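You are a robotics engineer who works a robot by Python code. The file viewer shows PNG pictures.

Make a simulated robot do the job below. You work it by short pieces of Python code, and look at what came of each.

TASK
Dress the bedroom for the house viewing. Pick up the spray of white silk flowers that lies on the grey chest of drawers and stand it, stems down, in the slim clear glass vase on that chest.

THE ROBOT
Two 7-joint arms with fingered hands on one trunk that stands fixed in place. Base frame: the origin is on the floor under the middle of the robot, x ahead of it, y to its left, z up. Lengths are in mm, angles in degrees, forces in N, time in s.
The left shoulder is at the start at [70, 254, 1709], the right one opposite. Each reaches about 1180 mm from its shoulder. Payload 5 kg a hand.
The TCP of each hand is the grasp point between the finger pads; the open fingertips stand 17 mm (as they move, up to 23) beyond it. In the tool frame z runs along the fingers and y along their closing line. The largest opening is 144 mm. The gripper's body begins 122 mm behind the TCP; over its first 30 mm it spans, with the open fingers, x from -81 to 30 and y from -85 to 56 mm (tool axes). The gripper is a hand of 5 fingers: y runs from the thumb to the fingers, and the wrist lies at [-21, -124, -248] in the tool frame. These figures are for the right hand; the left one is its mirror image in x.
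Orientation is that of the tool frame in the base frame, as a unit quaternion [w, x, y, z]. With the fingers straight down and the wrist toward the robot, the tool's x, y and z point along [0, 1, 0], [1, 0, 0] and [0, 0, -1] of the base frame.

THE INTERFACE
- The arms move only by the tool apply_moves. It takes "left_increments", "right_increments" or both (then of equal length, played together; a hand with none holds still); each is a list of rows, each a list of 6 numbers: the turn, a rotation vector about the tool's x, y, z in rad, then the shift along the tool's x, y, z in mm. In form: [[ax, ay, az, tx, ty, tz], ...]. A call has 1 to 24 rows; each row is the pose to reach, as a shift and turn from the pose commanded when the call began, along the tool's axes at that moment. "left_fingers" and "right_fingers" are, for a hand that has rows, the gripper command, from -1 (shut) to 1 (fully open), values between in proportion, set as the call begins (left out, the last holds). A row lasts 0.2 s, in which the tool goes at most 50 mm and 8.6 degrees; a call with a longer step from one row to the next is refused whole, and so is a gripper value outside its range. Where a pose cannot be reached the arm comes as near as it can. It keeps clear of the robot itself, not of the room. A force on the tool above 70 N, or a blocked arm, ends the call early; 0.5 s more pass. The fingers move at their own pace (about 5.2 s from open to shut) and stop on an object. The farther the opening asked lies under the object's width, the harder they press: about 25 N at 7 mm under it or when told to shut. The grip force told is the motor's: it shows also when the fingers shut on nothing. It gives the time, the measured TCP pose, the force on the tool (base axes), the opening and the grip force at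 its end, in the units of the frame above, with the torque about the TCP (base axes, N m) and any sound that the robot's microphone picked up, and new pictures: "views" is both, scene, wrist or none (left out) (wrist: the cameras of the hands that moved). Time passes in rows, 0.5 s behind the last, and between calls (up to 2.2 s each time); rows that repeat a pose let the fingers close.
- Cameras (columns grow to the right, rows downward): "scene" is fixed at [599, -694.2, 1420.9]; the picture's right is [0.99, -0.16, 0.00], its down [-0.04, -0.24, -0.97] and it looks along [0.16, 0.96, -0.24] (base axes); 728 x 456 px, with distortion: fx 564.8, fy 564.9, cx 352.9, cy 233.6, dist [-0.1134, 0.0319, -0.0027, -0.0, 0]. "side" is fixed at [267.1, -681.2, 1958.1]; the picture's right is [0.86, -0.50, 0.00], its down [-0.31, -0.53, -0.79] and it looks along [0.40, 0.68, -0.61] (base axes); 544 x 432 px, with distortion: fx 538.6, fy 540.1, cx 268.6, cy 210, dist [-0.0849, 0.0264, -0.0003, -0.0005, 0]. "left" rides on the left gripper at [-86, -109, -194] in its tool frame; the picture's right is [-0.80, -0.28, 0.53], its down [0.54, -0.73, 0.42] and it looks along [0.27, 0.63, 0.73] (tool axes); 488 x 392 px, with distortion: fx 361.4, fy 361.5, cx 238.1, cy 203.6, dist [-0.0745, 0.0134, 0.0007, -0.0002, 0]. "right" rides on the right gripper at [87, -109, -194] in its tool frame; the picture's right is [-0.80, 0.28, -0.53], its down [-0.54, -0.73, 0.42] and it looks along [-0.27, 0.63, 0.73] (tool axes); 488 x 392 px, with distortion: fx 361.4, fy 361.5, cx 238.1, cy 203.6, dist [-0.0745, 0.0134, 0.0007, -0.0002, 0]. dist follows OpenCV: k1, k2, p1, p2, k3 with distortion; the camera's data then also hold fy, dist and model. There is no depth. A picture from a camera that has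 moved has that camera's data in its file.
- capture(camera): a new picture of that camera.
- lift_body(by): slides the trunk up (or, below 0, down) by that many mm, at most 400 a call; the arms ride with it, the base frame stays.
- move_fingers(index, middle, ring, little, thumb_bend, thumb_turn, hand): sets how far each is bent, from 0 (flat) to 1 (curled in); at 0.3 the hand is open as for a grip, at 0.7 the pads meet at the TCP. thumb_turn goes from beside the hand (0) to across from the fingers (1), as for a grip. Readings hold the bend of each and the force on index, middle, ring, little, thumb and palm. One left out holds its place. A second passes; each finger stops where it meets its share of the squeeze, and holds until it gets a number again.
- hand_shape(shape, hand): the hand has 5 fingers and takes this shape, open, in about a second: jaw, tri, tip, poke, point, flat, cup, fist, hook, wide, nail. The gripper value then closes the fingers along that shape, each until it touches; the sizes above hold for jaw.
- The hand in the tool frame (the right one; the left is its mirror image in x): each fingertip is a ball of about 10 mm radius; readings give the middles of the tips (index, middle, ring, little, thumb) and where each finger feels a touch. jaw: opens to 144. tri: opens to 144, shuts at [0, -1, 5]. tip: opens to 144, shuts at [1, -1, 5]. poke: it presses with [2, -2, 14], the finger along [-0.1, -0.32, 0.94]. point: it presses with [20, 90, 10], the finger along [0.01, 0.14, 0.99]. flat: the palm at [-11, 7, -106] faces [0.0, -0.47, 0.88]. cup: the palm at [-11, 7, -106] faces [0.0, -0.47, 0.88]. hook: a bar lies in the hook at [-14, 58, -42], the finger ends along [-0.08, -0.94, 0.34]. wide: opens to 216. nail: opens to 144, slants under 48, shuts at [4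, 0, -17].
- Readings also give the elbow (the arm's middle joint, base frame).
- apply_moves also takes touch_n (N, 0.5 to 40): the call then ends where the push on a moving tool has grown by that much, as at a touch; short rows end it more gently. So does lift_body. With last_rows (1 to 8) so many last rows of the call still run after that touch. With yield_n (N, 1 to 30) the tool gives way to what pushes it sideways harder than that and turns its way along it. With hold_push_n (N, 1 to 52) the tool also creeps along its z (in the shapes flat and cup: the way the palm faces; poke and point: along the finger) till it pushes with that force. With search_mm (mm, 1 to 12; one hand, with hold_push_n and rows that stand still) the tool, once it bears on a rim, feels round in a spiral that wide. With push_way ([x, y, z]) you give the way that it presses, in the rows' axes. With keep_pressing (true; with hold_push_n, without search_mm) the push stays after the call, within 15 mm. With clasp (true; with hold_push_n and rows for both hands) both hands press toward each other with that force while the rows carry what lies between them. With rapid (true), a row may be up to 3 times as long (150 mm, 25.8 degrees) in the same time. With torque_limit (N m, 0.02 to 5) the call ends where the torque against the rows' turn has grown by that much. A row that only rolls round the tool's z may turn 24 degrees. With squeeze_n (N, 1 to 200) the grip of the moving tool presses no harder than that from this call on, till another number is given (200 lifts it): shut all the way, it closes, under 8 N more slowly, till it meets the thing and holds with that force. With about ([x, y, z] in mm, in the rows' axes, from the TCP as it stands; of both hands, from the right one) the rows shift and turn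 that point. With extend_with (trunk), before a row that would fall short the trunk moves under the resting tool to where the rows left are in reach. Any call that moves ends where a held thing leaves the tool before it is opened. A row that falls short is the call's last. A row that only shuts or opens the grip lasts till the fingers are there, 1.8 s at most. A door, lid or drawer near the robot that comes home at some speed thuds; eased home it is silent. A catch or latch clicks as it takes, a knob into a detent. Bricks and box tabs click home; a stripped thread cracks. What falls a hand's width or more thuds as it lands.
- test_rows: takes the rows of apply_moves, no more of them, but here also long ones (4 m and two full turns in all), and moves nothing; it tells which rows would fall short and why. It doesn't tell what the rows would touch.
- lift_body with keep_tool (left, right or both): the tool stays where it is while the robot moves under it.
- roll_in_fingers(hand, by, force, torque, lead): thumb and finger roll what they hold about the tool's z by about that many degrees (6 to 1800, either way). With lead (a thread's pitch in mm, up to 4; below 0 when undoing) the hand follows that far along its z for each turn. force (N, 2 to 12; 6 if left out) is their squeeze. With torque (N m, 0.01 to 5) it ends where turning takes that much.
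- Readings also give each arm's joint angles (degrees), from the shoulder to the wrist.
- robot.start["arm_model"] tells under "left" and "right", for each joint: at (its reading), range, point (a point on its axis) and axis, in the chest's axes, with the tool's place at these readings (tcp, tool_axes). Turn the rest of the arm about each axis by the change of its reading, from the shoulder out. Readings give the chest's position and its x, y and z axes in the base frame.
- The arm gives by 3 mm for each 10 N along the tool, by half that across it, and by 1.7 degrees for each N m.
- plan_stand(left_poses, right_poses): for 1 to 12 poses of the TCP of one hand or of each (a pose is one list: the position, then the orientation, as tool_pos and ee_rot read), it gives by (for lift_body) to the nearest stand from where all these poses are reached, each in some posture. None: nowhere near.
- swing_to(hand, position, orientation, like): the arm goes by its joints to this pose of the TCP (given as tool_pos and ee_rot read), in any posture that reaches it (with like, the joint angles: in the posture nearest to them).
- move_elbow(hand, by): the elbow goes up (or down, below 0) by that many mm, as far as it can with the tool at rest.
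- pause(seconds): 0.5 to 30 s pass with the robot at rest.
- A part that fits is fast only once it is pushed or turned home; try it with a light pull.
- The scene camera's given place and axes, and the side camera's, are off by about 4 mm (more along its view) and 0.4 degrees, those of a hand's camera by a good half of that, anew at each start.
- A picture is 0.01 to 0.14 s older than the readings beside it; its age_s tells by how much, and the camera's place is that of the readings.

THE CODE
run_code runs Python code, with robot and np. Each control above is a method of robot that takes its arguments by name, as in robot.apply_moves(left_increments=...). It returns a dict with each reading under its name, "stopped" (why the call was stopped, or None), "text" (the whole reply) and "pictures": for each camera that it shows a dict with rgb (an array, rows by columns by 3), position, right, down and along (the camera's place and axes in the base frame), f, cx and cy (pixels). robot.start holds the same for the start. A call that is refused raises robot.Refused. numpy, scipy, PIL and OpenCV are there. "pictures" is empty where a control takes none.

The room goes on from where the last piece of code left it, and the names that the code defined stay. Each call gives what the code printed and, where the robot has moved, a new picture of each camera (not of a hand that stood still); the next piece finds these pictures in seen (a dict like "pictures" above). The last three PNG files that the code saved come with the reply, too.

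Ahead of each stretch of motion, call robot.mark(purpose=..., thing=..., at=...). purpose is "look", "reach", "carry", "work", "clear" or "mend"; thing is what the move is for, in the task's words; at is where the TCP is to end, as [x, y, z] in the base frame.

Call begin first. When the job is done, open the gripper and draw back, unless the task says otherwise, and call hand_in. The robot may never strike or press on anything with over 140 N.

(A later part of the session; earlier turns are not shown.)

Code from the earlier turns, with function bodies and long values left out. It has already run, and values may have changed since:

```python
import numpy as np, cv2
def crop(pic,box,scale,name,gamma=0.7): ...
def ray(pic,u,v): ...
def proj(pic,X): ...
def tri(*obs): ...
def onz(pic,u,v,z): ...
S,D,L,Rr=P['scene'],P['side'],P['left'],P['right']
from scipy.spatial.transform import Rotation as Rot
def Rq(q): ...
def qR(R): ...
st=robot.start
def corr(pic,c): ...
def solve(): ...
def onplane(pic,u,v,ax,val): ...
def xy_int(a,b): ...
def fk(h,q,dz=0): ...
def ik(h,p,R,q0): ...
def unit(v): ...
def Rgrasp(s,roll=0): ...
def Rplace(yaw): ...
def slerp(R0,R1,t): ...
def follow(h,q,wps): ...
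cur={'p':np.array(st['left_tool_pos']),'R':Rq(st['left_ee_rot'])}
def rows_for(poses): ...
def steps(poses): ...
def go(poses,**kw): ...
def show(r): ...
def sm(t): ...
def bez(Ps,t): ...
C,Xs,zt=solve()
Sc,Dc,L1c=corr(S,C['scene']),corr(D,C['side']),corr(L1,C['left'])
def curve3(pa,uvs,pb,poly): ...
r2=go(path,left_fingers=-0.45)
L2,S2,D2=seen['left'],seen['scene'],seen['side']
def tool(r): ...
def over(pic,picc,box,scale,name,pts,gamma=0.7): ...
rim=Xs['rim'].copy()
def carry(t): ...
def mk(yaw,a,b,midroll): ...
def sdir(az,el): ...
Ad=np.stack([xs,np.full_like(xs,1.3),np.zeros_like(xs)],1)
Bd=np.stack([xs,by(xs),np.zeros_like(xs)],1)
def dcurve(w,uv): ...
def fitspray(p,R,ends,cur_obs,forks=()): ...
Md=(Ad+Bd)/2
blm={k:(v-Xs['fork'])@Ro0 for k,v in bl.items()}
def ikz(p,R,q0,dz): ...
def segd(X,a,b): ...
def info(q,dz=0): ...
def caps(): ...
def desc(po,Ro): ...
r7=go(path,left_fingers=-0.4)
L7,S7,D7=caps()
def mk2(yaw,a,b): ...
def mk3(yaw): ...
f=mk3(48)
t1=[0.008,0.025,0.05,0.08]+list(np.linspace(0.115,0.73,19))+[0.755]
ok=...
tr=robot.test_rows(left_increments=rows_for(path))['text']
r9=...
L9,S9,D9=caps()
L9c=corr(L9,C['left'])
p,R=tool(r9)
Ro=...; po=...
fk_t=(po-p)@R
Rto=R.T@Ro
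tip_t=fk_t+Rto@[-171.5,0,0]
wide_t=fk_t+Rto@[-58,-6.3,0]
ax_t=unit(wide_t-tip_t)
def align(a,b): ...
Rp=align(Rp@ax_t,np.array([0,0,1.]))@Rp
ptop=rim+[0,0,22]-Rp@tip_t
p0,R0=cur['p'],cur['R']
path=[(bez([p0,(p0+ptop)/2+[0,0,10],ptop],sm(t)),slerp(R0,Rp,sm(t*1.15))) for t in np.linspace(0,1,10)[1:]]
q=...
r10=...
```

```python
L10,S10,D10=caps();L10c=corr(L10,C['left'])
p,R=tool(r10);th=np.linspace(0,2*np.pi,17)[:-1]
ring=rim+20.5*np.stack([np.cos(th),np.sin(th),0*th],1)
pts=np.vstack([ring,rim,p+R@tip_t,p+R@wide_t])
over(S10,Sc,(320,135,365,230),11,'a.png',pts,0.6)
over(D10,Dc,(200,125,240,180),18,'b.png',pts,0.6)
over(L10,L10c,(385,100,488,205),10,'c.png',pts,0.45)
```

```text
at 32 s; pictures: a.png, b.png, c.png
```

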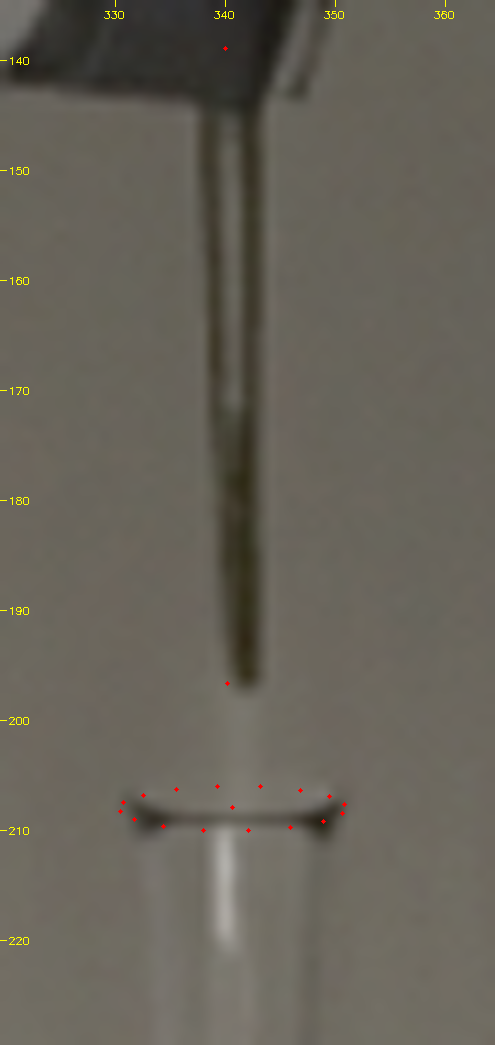

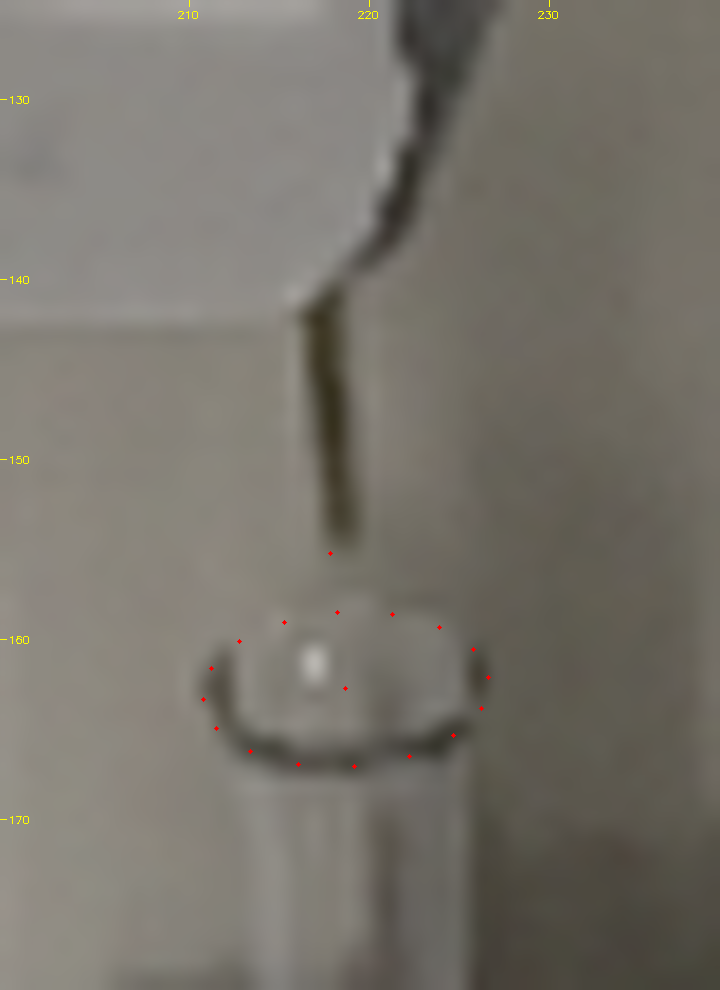

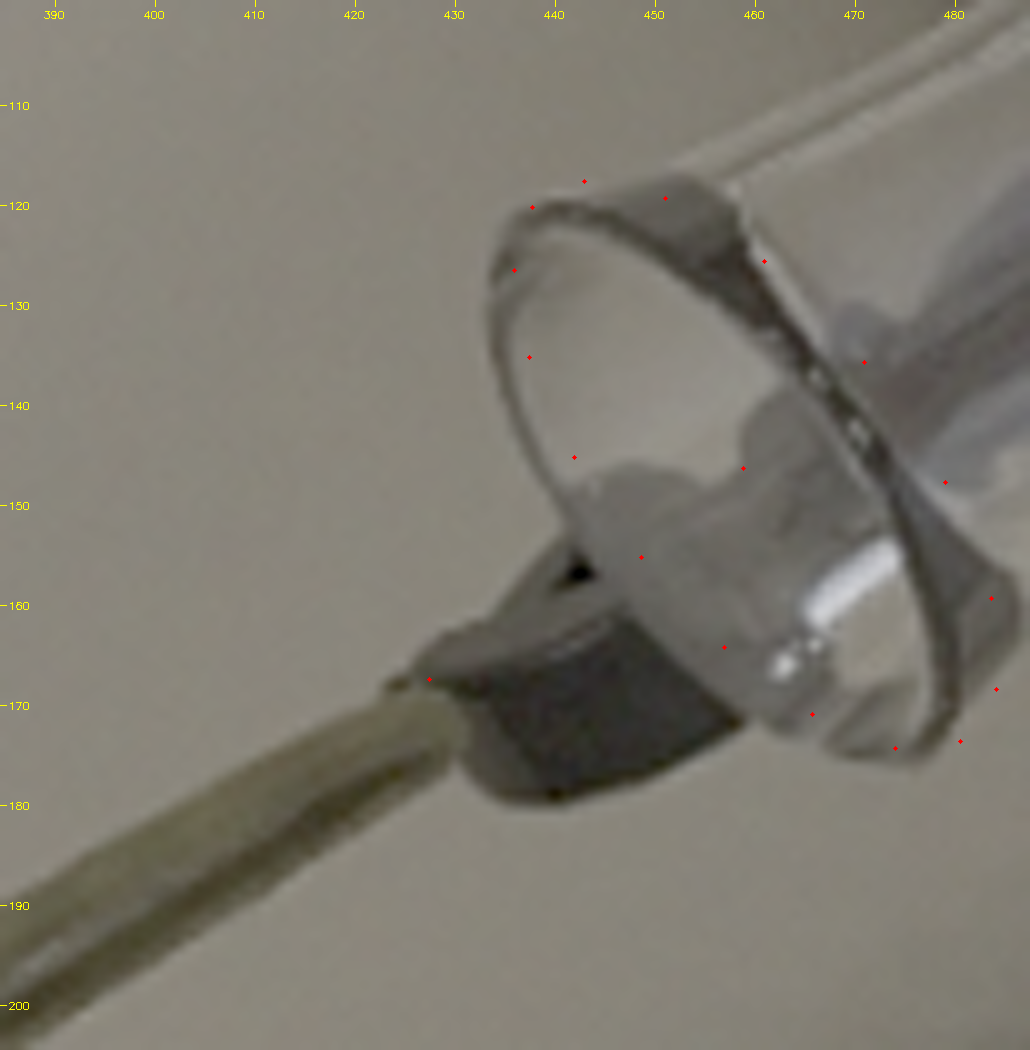

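```python
def camframe(pic):return np.array(pic['position']),np.stack([pic['right'],pic['down'],pic['along']],1)
for r_,L_ in [(st,L),(r2,L2),(r7,L7),(r9,L9),(r10,L10)]:
    p_,R_=tool(r_);c,Bc=camframe(L_);print(((c-p_)@R_).round(1),np.degrees(Rot.from_matrix(R_.T@Bc).as_rotvec()).round(2))
rim2=tri((Sc,340.7,207.3),(Dc,218.7,162),(L10c,455.5,147.7));tip2=tri((Sc,341.9,197),(Dc,218.6,154.7),(L10c,430,171.5))
print(rim2,tip2)
crop(L10,(225,150,445,310),5,'c.png',0.5)
im=np.array(S10['rgb']).astype(float).mean(2)
for y in (215,230,245,260,275):print(y,im[y-4:y+5,328:354].mean(0).round().astype(int))
```

```text
[ -84.5 -109.9 -195.6] [ -35.11  -45.83 -142.25]
[ -86.7 -111.  -195.1] [ -34.96  -45.87 -142.26]
[ -85.7 -110.6 -193.9] [ -35.1   -45.82 -142.23]
[ -85.3 -109.2 -194.7] [ -34.99  -45.93 -142.22]
[ -87.  -109.9 -192.7] [ -34.81  -45.88 -142.13]
(array([ 745.4,  400.4, 1202.4]), [0.5, 0.4, 0.3]) (array([ 748.5,  405.2, 1221.7]), [0.1, 0.3, 0.2])
215 [ 58  58  58  58  58  63  65  63  60  59  61  89 127  86  68  65  63  63
  64  60  53  52  56  58  58  59]
230 [60 60 61 61 61 62 68 68 65 63 63 70 70 70 74 67 62 62 62 55 53 58 59 60
 60 61]
245 [63 62 62 62 63 64 70 69 67 63 66 72 70 69 76 68 62 63 62 55 49 58 60 61
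 61 61]
260 [62 63 63 63 63 68 70 68 64 63 67 70 70 68 73 67 64 63 64 60 50 51 57 60
 60 61]
275 [53 53 54 56 60 62 58 55 53 55 57 57 57 75 97 69 52 52 54 56 56 51 50 54
 55 55]
at 32 s; pictures: c.png
```

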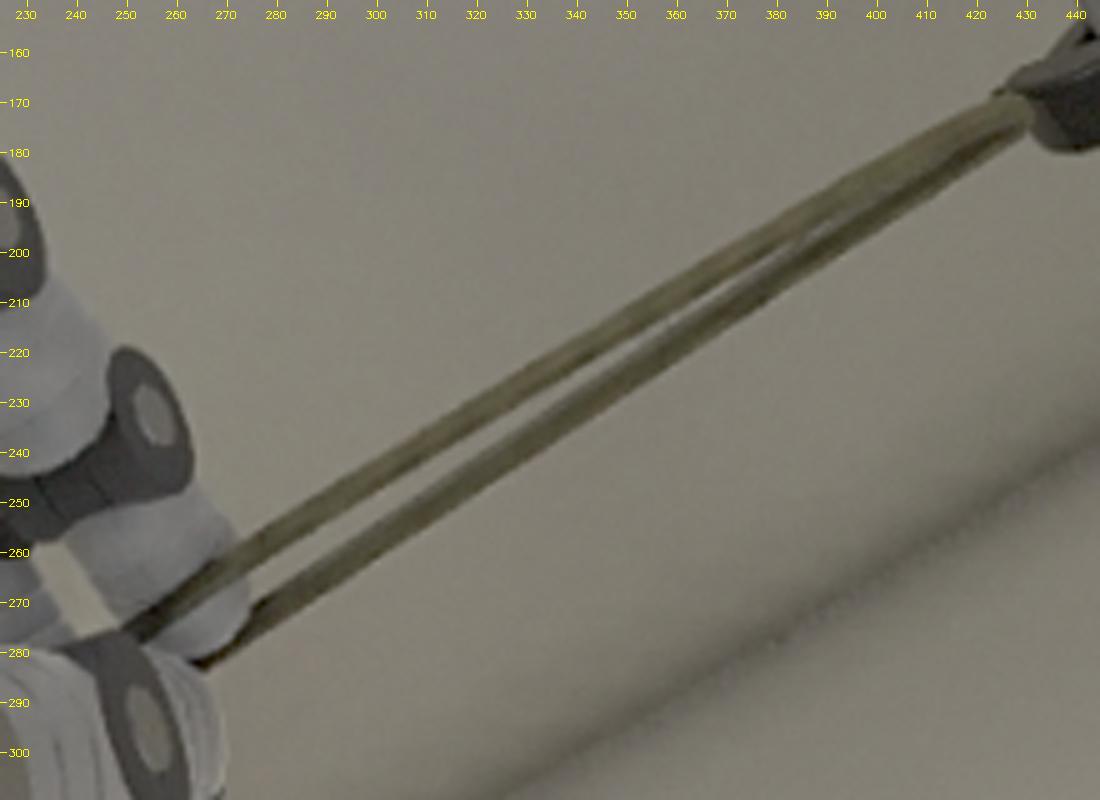

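```python
po,Ro=fitspray(p+R@fk_t,R@Rto,[(Sc,(341.9,197)),(Dc,(218.6,154.7)),(L10c,(430,171.5))],
 [(Sc,Ad,[(342.4,146),(342.6,160),(342.5,170)]),(Sc,Bd,[(338.5,146),(339,160),(339.3,170)]),(Dc,Md,[(217.4,143),(218,149)]),
  (L10c,Ad,[(280,272),(320,245.6),(360,218.6),(400,192.6)]),(L10c,Bd,[(252,274.3),(280,254.5),(320,230),(360,206.7),(400,183.5)])])
tipw=po+Ro@[-171.5,0,0];widew=po+Ro@[-58,-6.3,0];print(po,tipw,widew)
rim=rim2[0].copy();axis=np.array([745.1,400.1])
dR=align(unit(widew-tipw),np.array([0,0,1.]));print(np.degrees(Rot.from_matrix(dR).as_rotvec()))
p0,R0=cur['p'],cur['R']
R1=dR@R0;p1=widew+dR@(p0-widew);p1[:2]+=axis-widew[:2];p1[2]=p0[2]
drop=p0[2]-1233.0
path=[]
for t in np.linspace(0,1,15)[1:]:
    a=sm(t/.25);path.append((p0+(p1-p0)*a-np.array([0,0,drop*sm(t)]),slerp(R0,R1,a)))
print(p1-p0,drop,steps(path))
if np.linalg.norm(p1-p0)<5:
    robot.mark(purpose='carry',thing='spray of white silk flowers',at=[float(v) for v in path[-1][0]])
    r11=go(path)
```

```text
res [-0.1  0.   0.   0.  -0.3 -1.2  0.6  1.   0.8 -0.7 -0.6 -0.9 -0.4 -0.2
 -0.1 -0.1  0.4 -1.  -0.5  0.3  0.3  0.2  1.1]
[ 750.08110038  410.49601303 1393.21150971] [ 748.22828608  404.5282143  1221.82538875] [ 745.9974577   403.21559682 1335.47062816]
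[-0.66165941  1.12450779  0.        ]
[-0.45185575 -2.85340502  0.        ] 125.12848590462954 (np.float64(13.31542196944315), np.float64(0.532541381234106))
time_s: 34.6
left_tool_pos: [743.1, 395.5, 1231.4]
left_ee_rot: [-0.294, 0.695, 0.282, 0.593]
left_force: [-0.5, 0.1, -0.1]
left_torque: [0.03, -0.03, -0.01]
left_opening: 0.0
left_finger_force: 19.6
left_shape: tri
left_bend: [0.71, 0.71, 1.0, 1.0, 0.7, 1.0]
left_finger forces: [9.3, 13.8, 0.0, 0.0, 23.0, 0.0]
left_fingertips: [[-12.2, 7.9, 4.9], [11.0, 7.6, 4.6], [34.5, -5.7, -92.7], [52.0, -8.3, -100.5], [-0.9, -9.3, 4.1]]
left_touch: [[-13.0, 2.8, 4.5], [11.0, 0.7, 2.8], -, -, [1.2, -2.2, 3.6]]
left_joint angles: [-4.9, 19.6, -10.9, 108.0, -40.8, -31.8, -30.0]
left_elbow: [67.8, 406.5, 1262.7]
left joints allow a turn about the tool's z of: [120.0, -20.0]
trunk travel left (down, up): [-806.0, 134.0]
chest position: [7.8, -0.2, 1707.6]
chest axes: [[1.0, 0.0, -0.0048], [0.0, 1.0, 0.0004], [0.0048, -0.0004, 1.0]]
stopped None
at 35 s; pictures: scene, left, side
```

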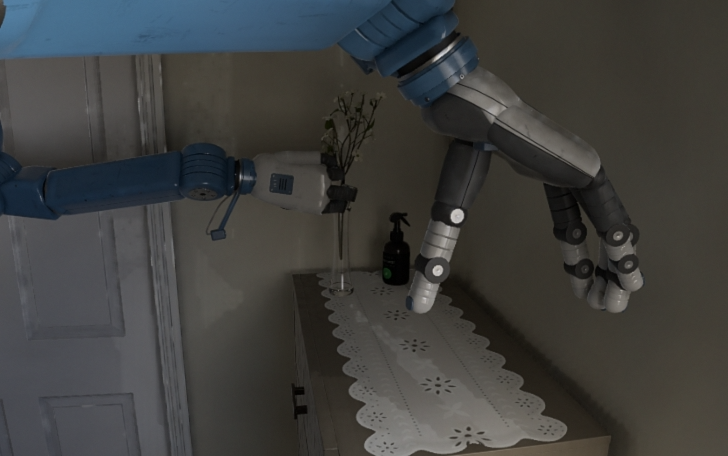

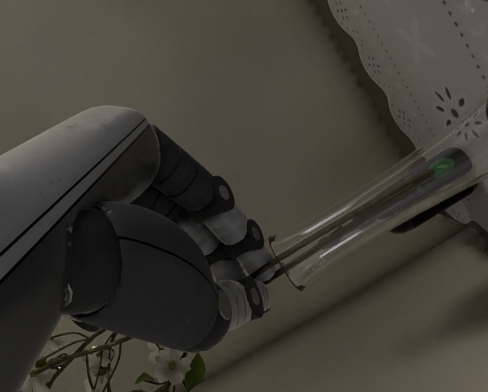

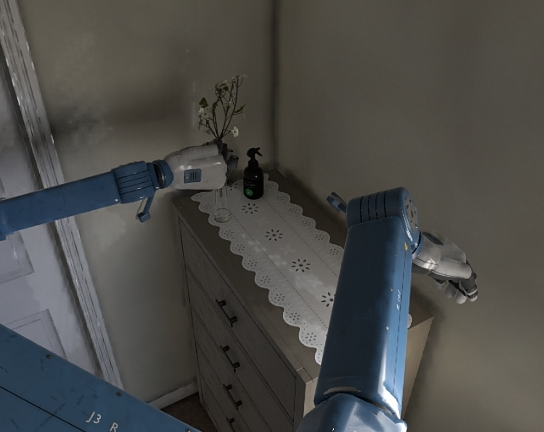

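```python
zh=unit(cur['R'][:,2]*[1,1,0])
pend=cur['p']+np.array([0,0,-80])-zh*170
robot.mark(purpose='clear',thing='spray of white silk flowers',at=[float(v) for v in pend])
r12=go([(cur['p'],cur['R'])],left_fingers=-0.06)
L12,S12,D12=caps()
crop(S12,(290,80,420,305),5,'a.png',0.6)
crop(L12,(0,150,488,392),3,'c.png',0.45)
```

```text
time_s: 36.9
left_tool_pos: [742.8, 395.5, 1231.5]
left_ee_rot: [-0.294, 0.695, 0.282, 0.593]
left_force: [0.1, -0.7, -0.3]
left_mean force: [-0.08, -0.04, -0.03]
left_torque: [0.0, 0.0, 0.0]
left_opening: 70.0
left_finger_force: 0.1
left_shape: tri
left_bend: [0.51, 0.51, 0.95, 0.96, 0.5, 1.0]
left_finger forces: [0.1, 0.0, 0.0, 0.1, 0.0, 0.0]
left_fingertips: [[-12.3, 43.4, 5.8], [12.5, 44.6, 5.0], [35.3, -9.5, -79.6], [51.9, -11.5, -88.0], [-0.2, -44.8, 4.6]]
left_joint angles: [-4.9, 19.7, -10.9, 108.1, -40.6, -31.9, -30.0]
left_elbow: [64.8, 402.5, 1264.1]
left joints allow a turn about the tool's z of: [120.0, -20.0]
trunk travel left (down, up): [-806.0, 134.0]
chest position: [7.6, -0.1, 1707.6]
chest axes: [[1.0, 0.0, -0.0047], [0.0, 1.0, 0.0004], [0.0047, -0.0004, 1.0]]
stopped None
at 37 s; pictures: scene, left, side, a.png, c.png
```

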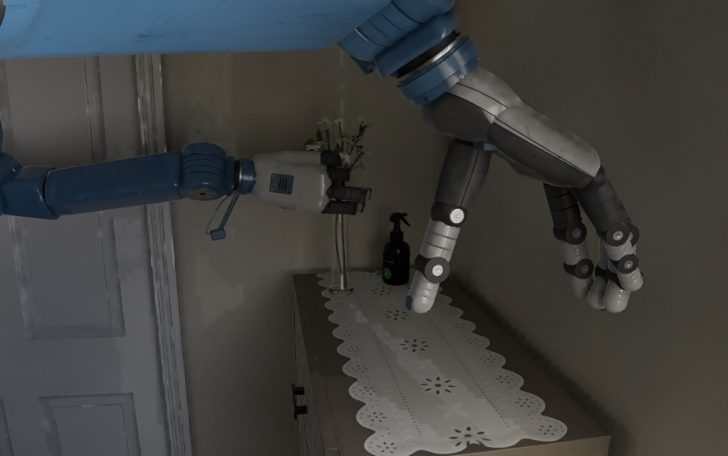

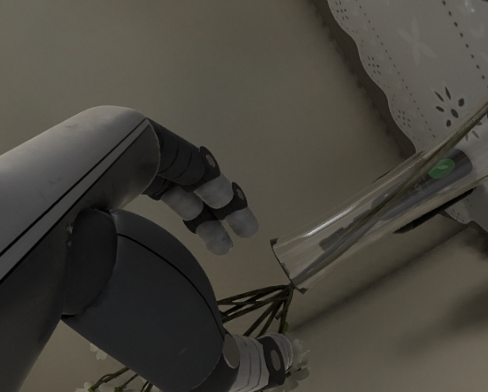

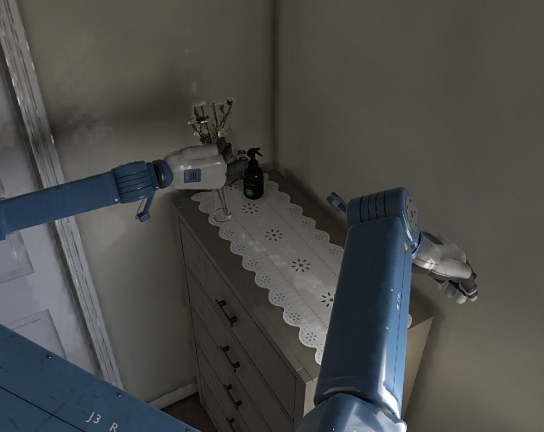

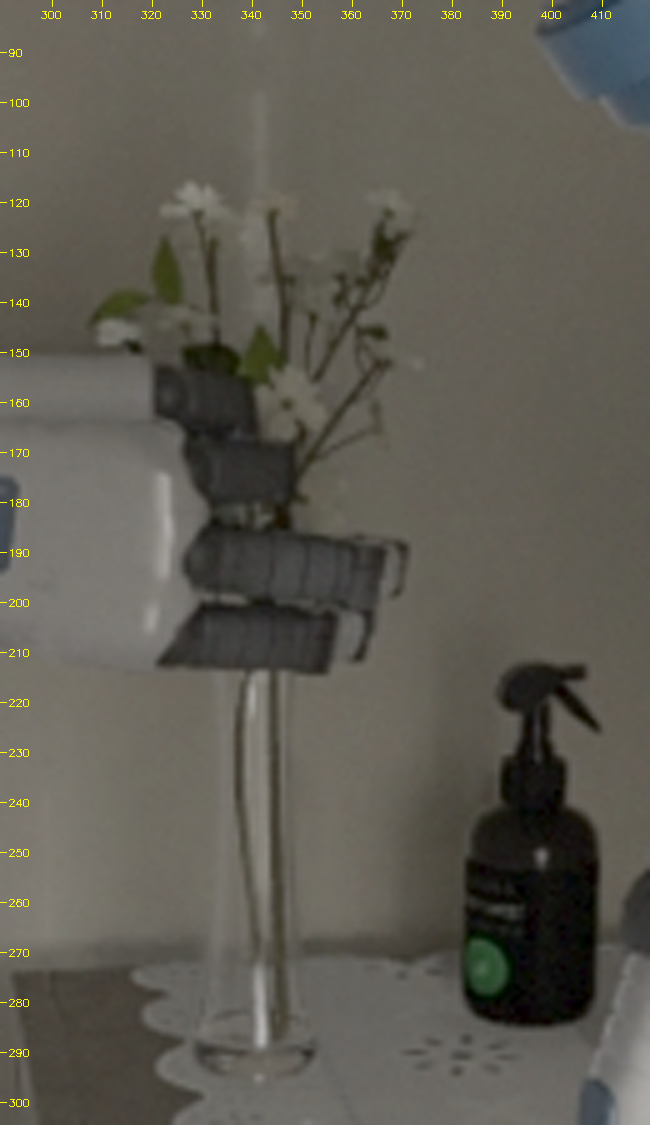

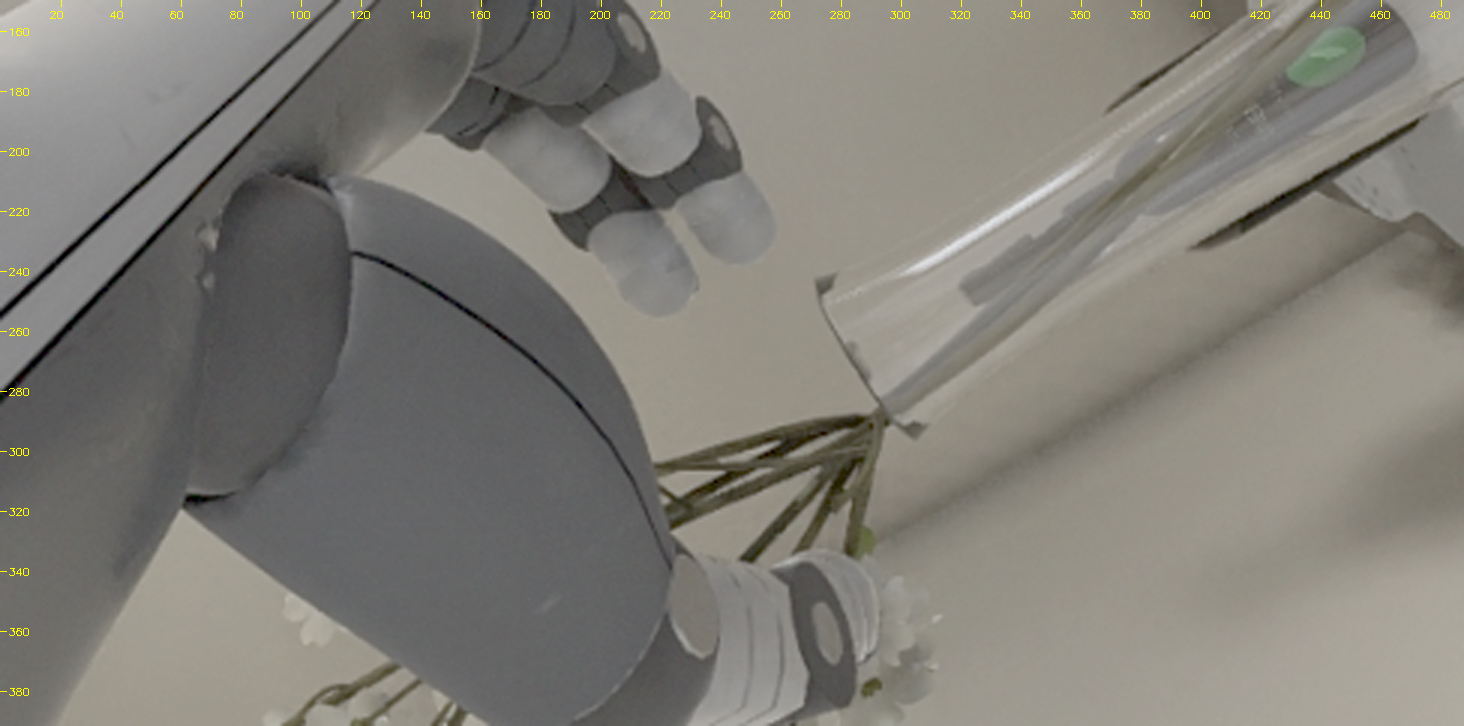

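```python
L12c=corr(L12,C['left'])
fk12=tri((Sc,341.5,205),(L12c,292,289));print(fk12)
pf,Rf=fitspray(fk12[0],Ro@Rot.from_euler('x',-30,degrees=True).as_matrix(),[(Sc,(345,287))],
 [(Sc,Ad,[(344,218),(344.7,240),(345.5,265)]),(Sc,Bd,[(337.8,218),(337.3,232),(338.8,250),(341,268)]),
  (L12c,Md,[(330,252),(370,215),(400,186),(430,156)])],forks=[(L12c,(292,289))])
p,R=tool(r12);print(pf,pf+Rf@[-171.5,0,0],np.degrees(np.arccos(Rf[2,0])),np.degrees(Rot.from_matrix(R.T@Rf).as_rotvec()))
print('fork',((pf-p)@R).round())
for k,v in blm.items():print(k,((pf+Rf@v-p)@R).round(),proj(L12c,pf+Rf@v).round(),proj(Sc,pf+Rf@v).round())
crop(D12,(160,85,280,230),8,'b.png',0.6)
```

```text
(array([ 748.4,  418.2, 1206.7]), [3.7, 3.7])
res [ 0.1 -1.5 -0.3 -1.1  0.3  0.5  0.7 -0.1 -0.2 -0.4 -0.5  1.1 -0.4 -0.5
  0.3]
[ 752.41363588  420.29174238 1210.62469886] [ 750.78961892  381.52421543 1043.57173892] 13.076274537991317 [57.29620908 -9.07241719 -9.89114652]
fork [-18.  -8.  27.]
bl1 [ 35. -13. -35.] [[172. 313.]] [[326. 174.]]
bl2 [ -2. -38.  39.] [[296. 343.]] [[335. 191.]]
bl3 [ 76.  12. -20.] [[137. 310.]] [[344. 155.]]
twig [-21. -21.  10.] [[291. 297.]] [[332. 202.]]
at 37 s; pictures: b.png
```

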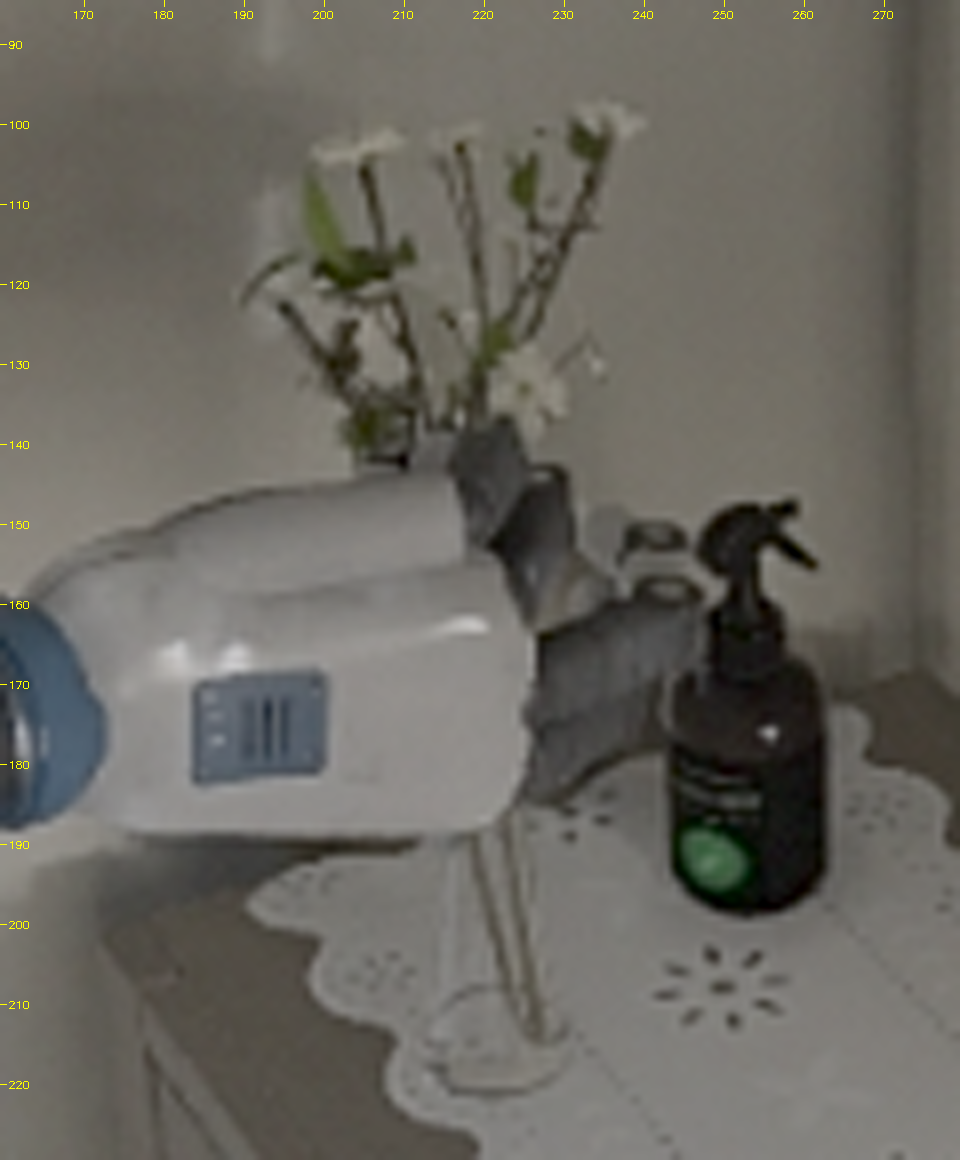

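```python
p0,R0=cur['p'],cur['R']
pend=p0-zh*170+np.array([0,0,-25])
path=[(bez([p0,p0-zh*60+np.array([0,0,-25]),pend],sm(t)),R0) for t in np.linspace(0,1,12)[1:]]
tr=robot.test_rows(left_increments=rows_for(path))['text'];print(tr,steps(path))
q=np.array(r12['left_joint angles'])
for a,b in path:q,e=ik('left',a,b,q)
print(info(q))
if tr.startswith('every'):
    robot.mark(purpose='clear',thing='spray of white silk flowers',at=[float(v) for v in pend])
    r13=go(path,left_fingers=1)
    L13,S13,D13=caps()
    crop(S13,(290,100,420,305),5,'a.png',0.6);crop(D13,(170,85,280,230),7,'b.png',0.6)
```

```text
every row is in reach
left fingertips at the last pose, as now bent (base frame): [[666.0, 243.0, 1191.0], [669.0, 244.0, 1215.0], [576.0, 219.0, 1253.0], [571.0, 214.0, 1271.0], [600.0, 303.0, 1210.0]] (np.float64(24.229887167683998), np.float64(0.0))
q [-17.   6. -16. 115. -60. -32. -27.] elb [ -37.  295. 1254.] wr [ 377.  170. 1270.] camclr 121
time_s: 41.1
left_tool_pos: [632.3, 269.5, 1207.3]
left_ee_rot: [-0.294, 0.696, 0.281, 0.592]
left_force: [0.1, 0.2, 0.5]
left_torque: [0.03, -0.03, 0.0]
left_opening: 137.5
left_finger_force: 0.0
left_shape: tri
left_bend: [0.3, 0.3, 0.95, 0.96, 0.33, 0.97]
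left_finger forces: [0.0, 0.0, 0.1, 0.1, 0.0, 0.1]
left_fingertips: [[-13.0, 82.2, 3.6], [11.2, 82.4, 6.1], [35.3, -9.5, -79.6], [51.9, -11.5, -88.0], [1.1, -82.7, 2.9]]
left_joint angles: [-15.9, 12.2, -20.3, 115.8, -61.8, -37.5, -21.1]
left_elbow: [-25.1, 339.2, 1256.8]
left joints allow a turn about the tool's z of: [160.0, -10.0]
trunk travel left (down, up): [-806.0, 134.0]
chest position: [7.5, -1.8, 1708.8]
chest axes: [[1.0, 0.0, -0.0041], [0.0, 1.0, 0.0008], [0.0041, -0.0008, 1.0]]
stopped None
at 42 s; pictures: scene, left, side, a.png, b.png
```

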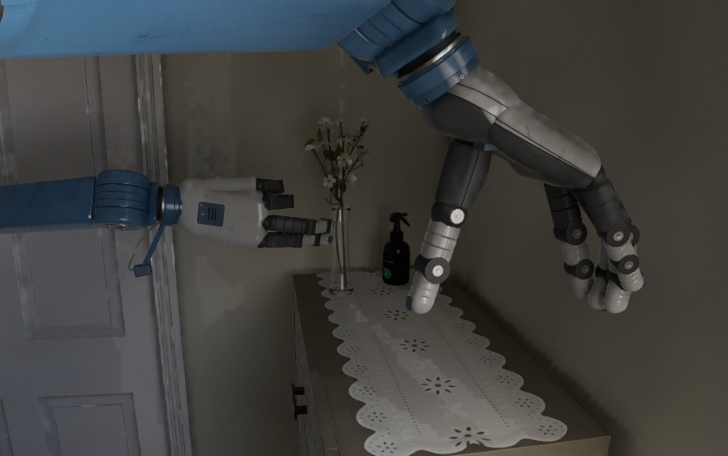

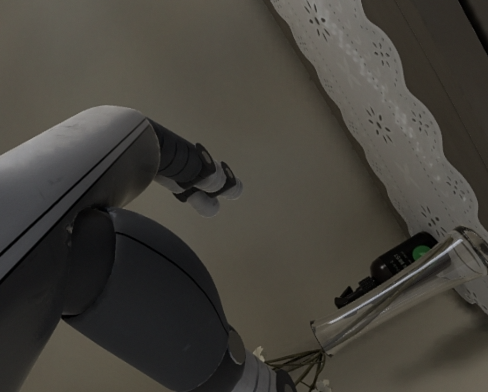

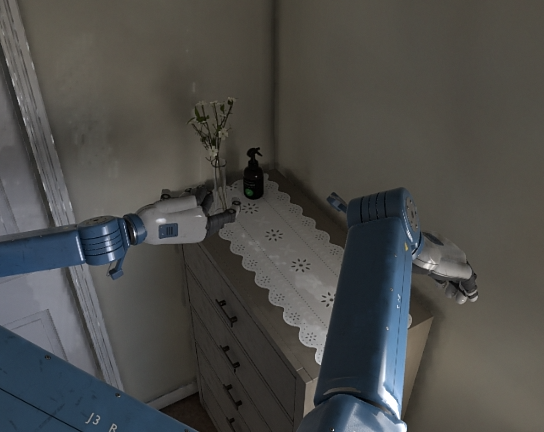

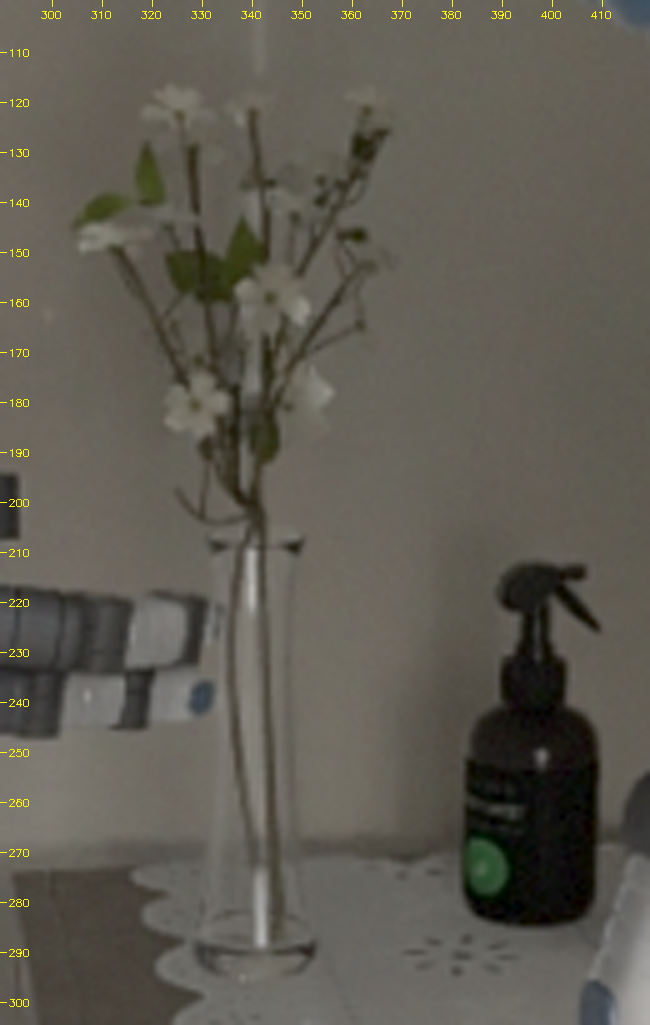

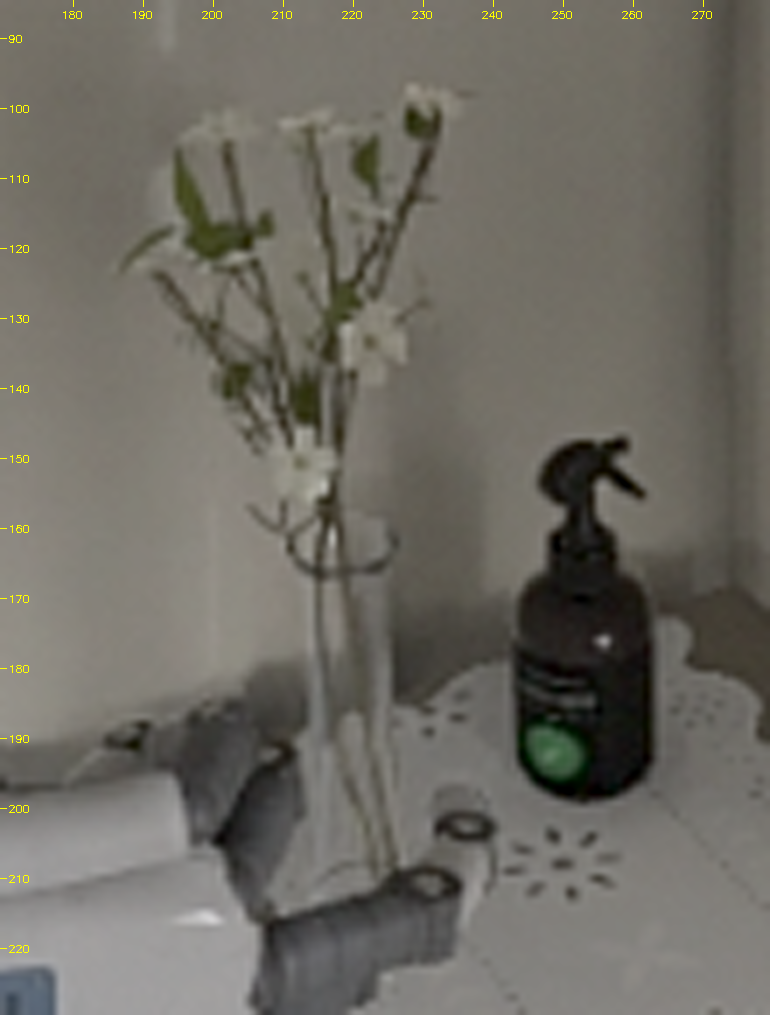

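Request:
hand_in()

```text
Handed in.
```

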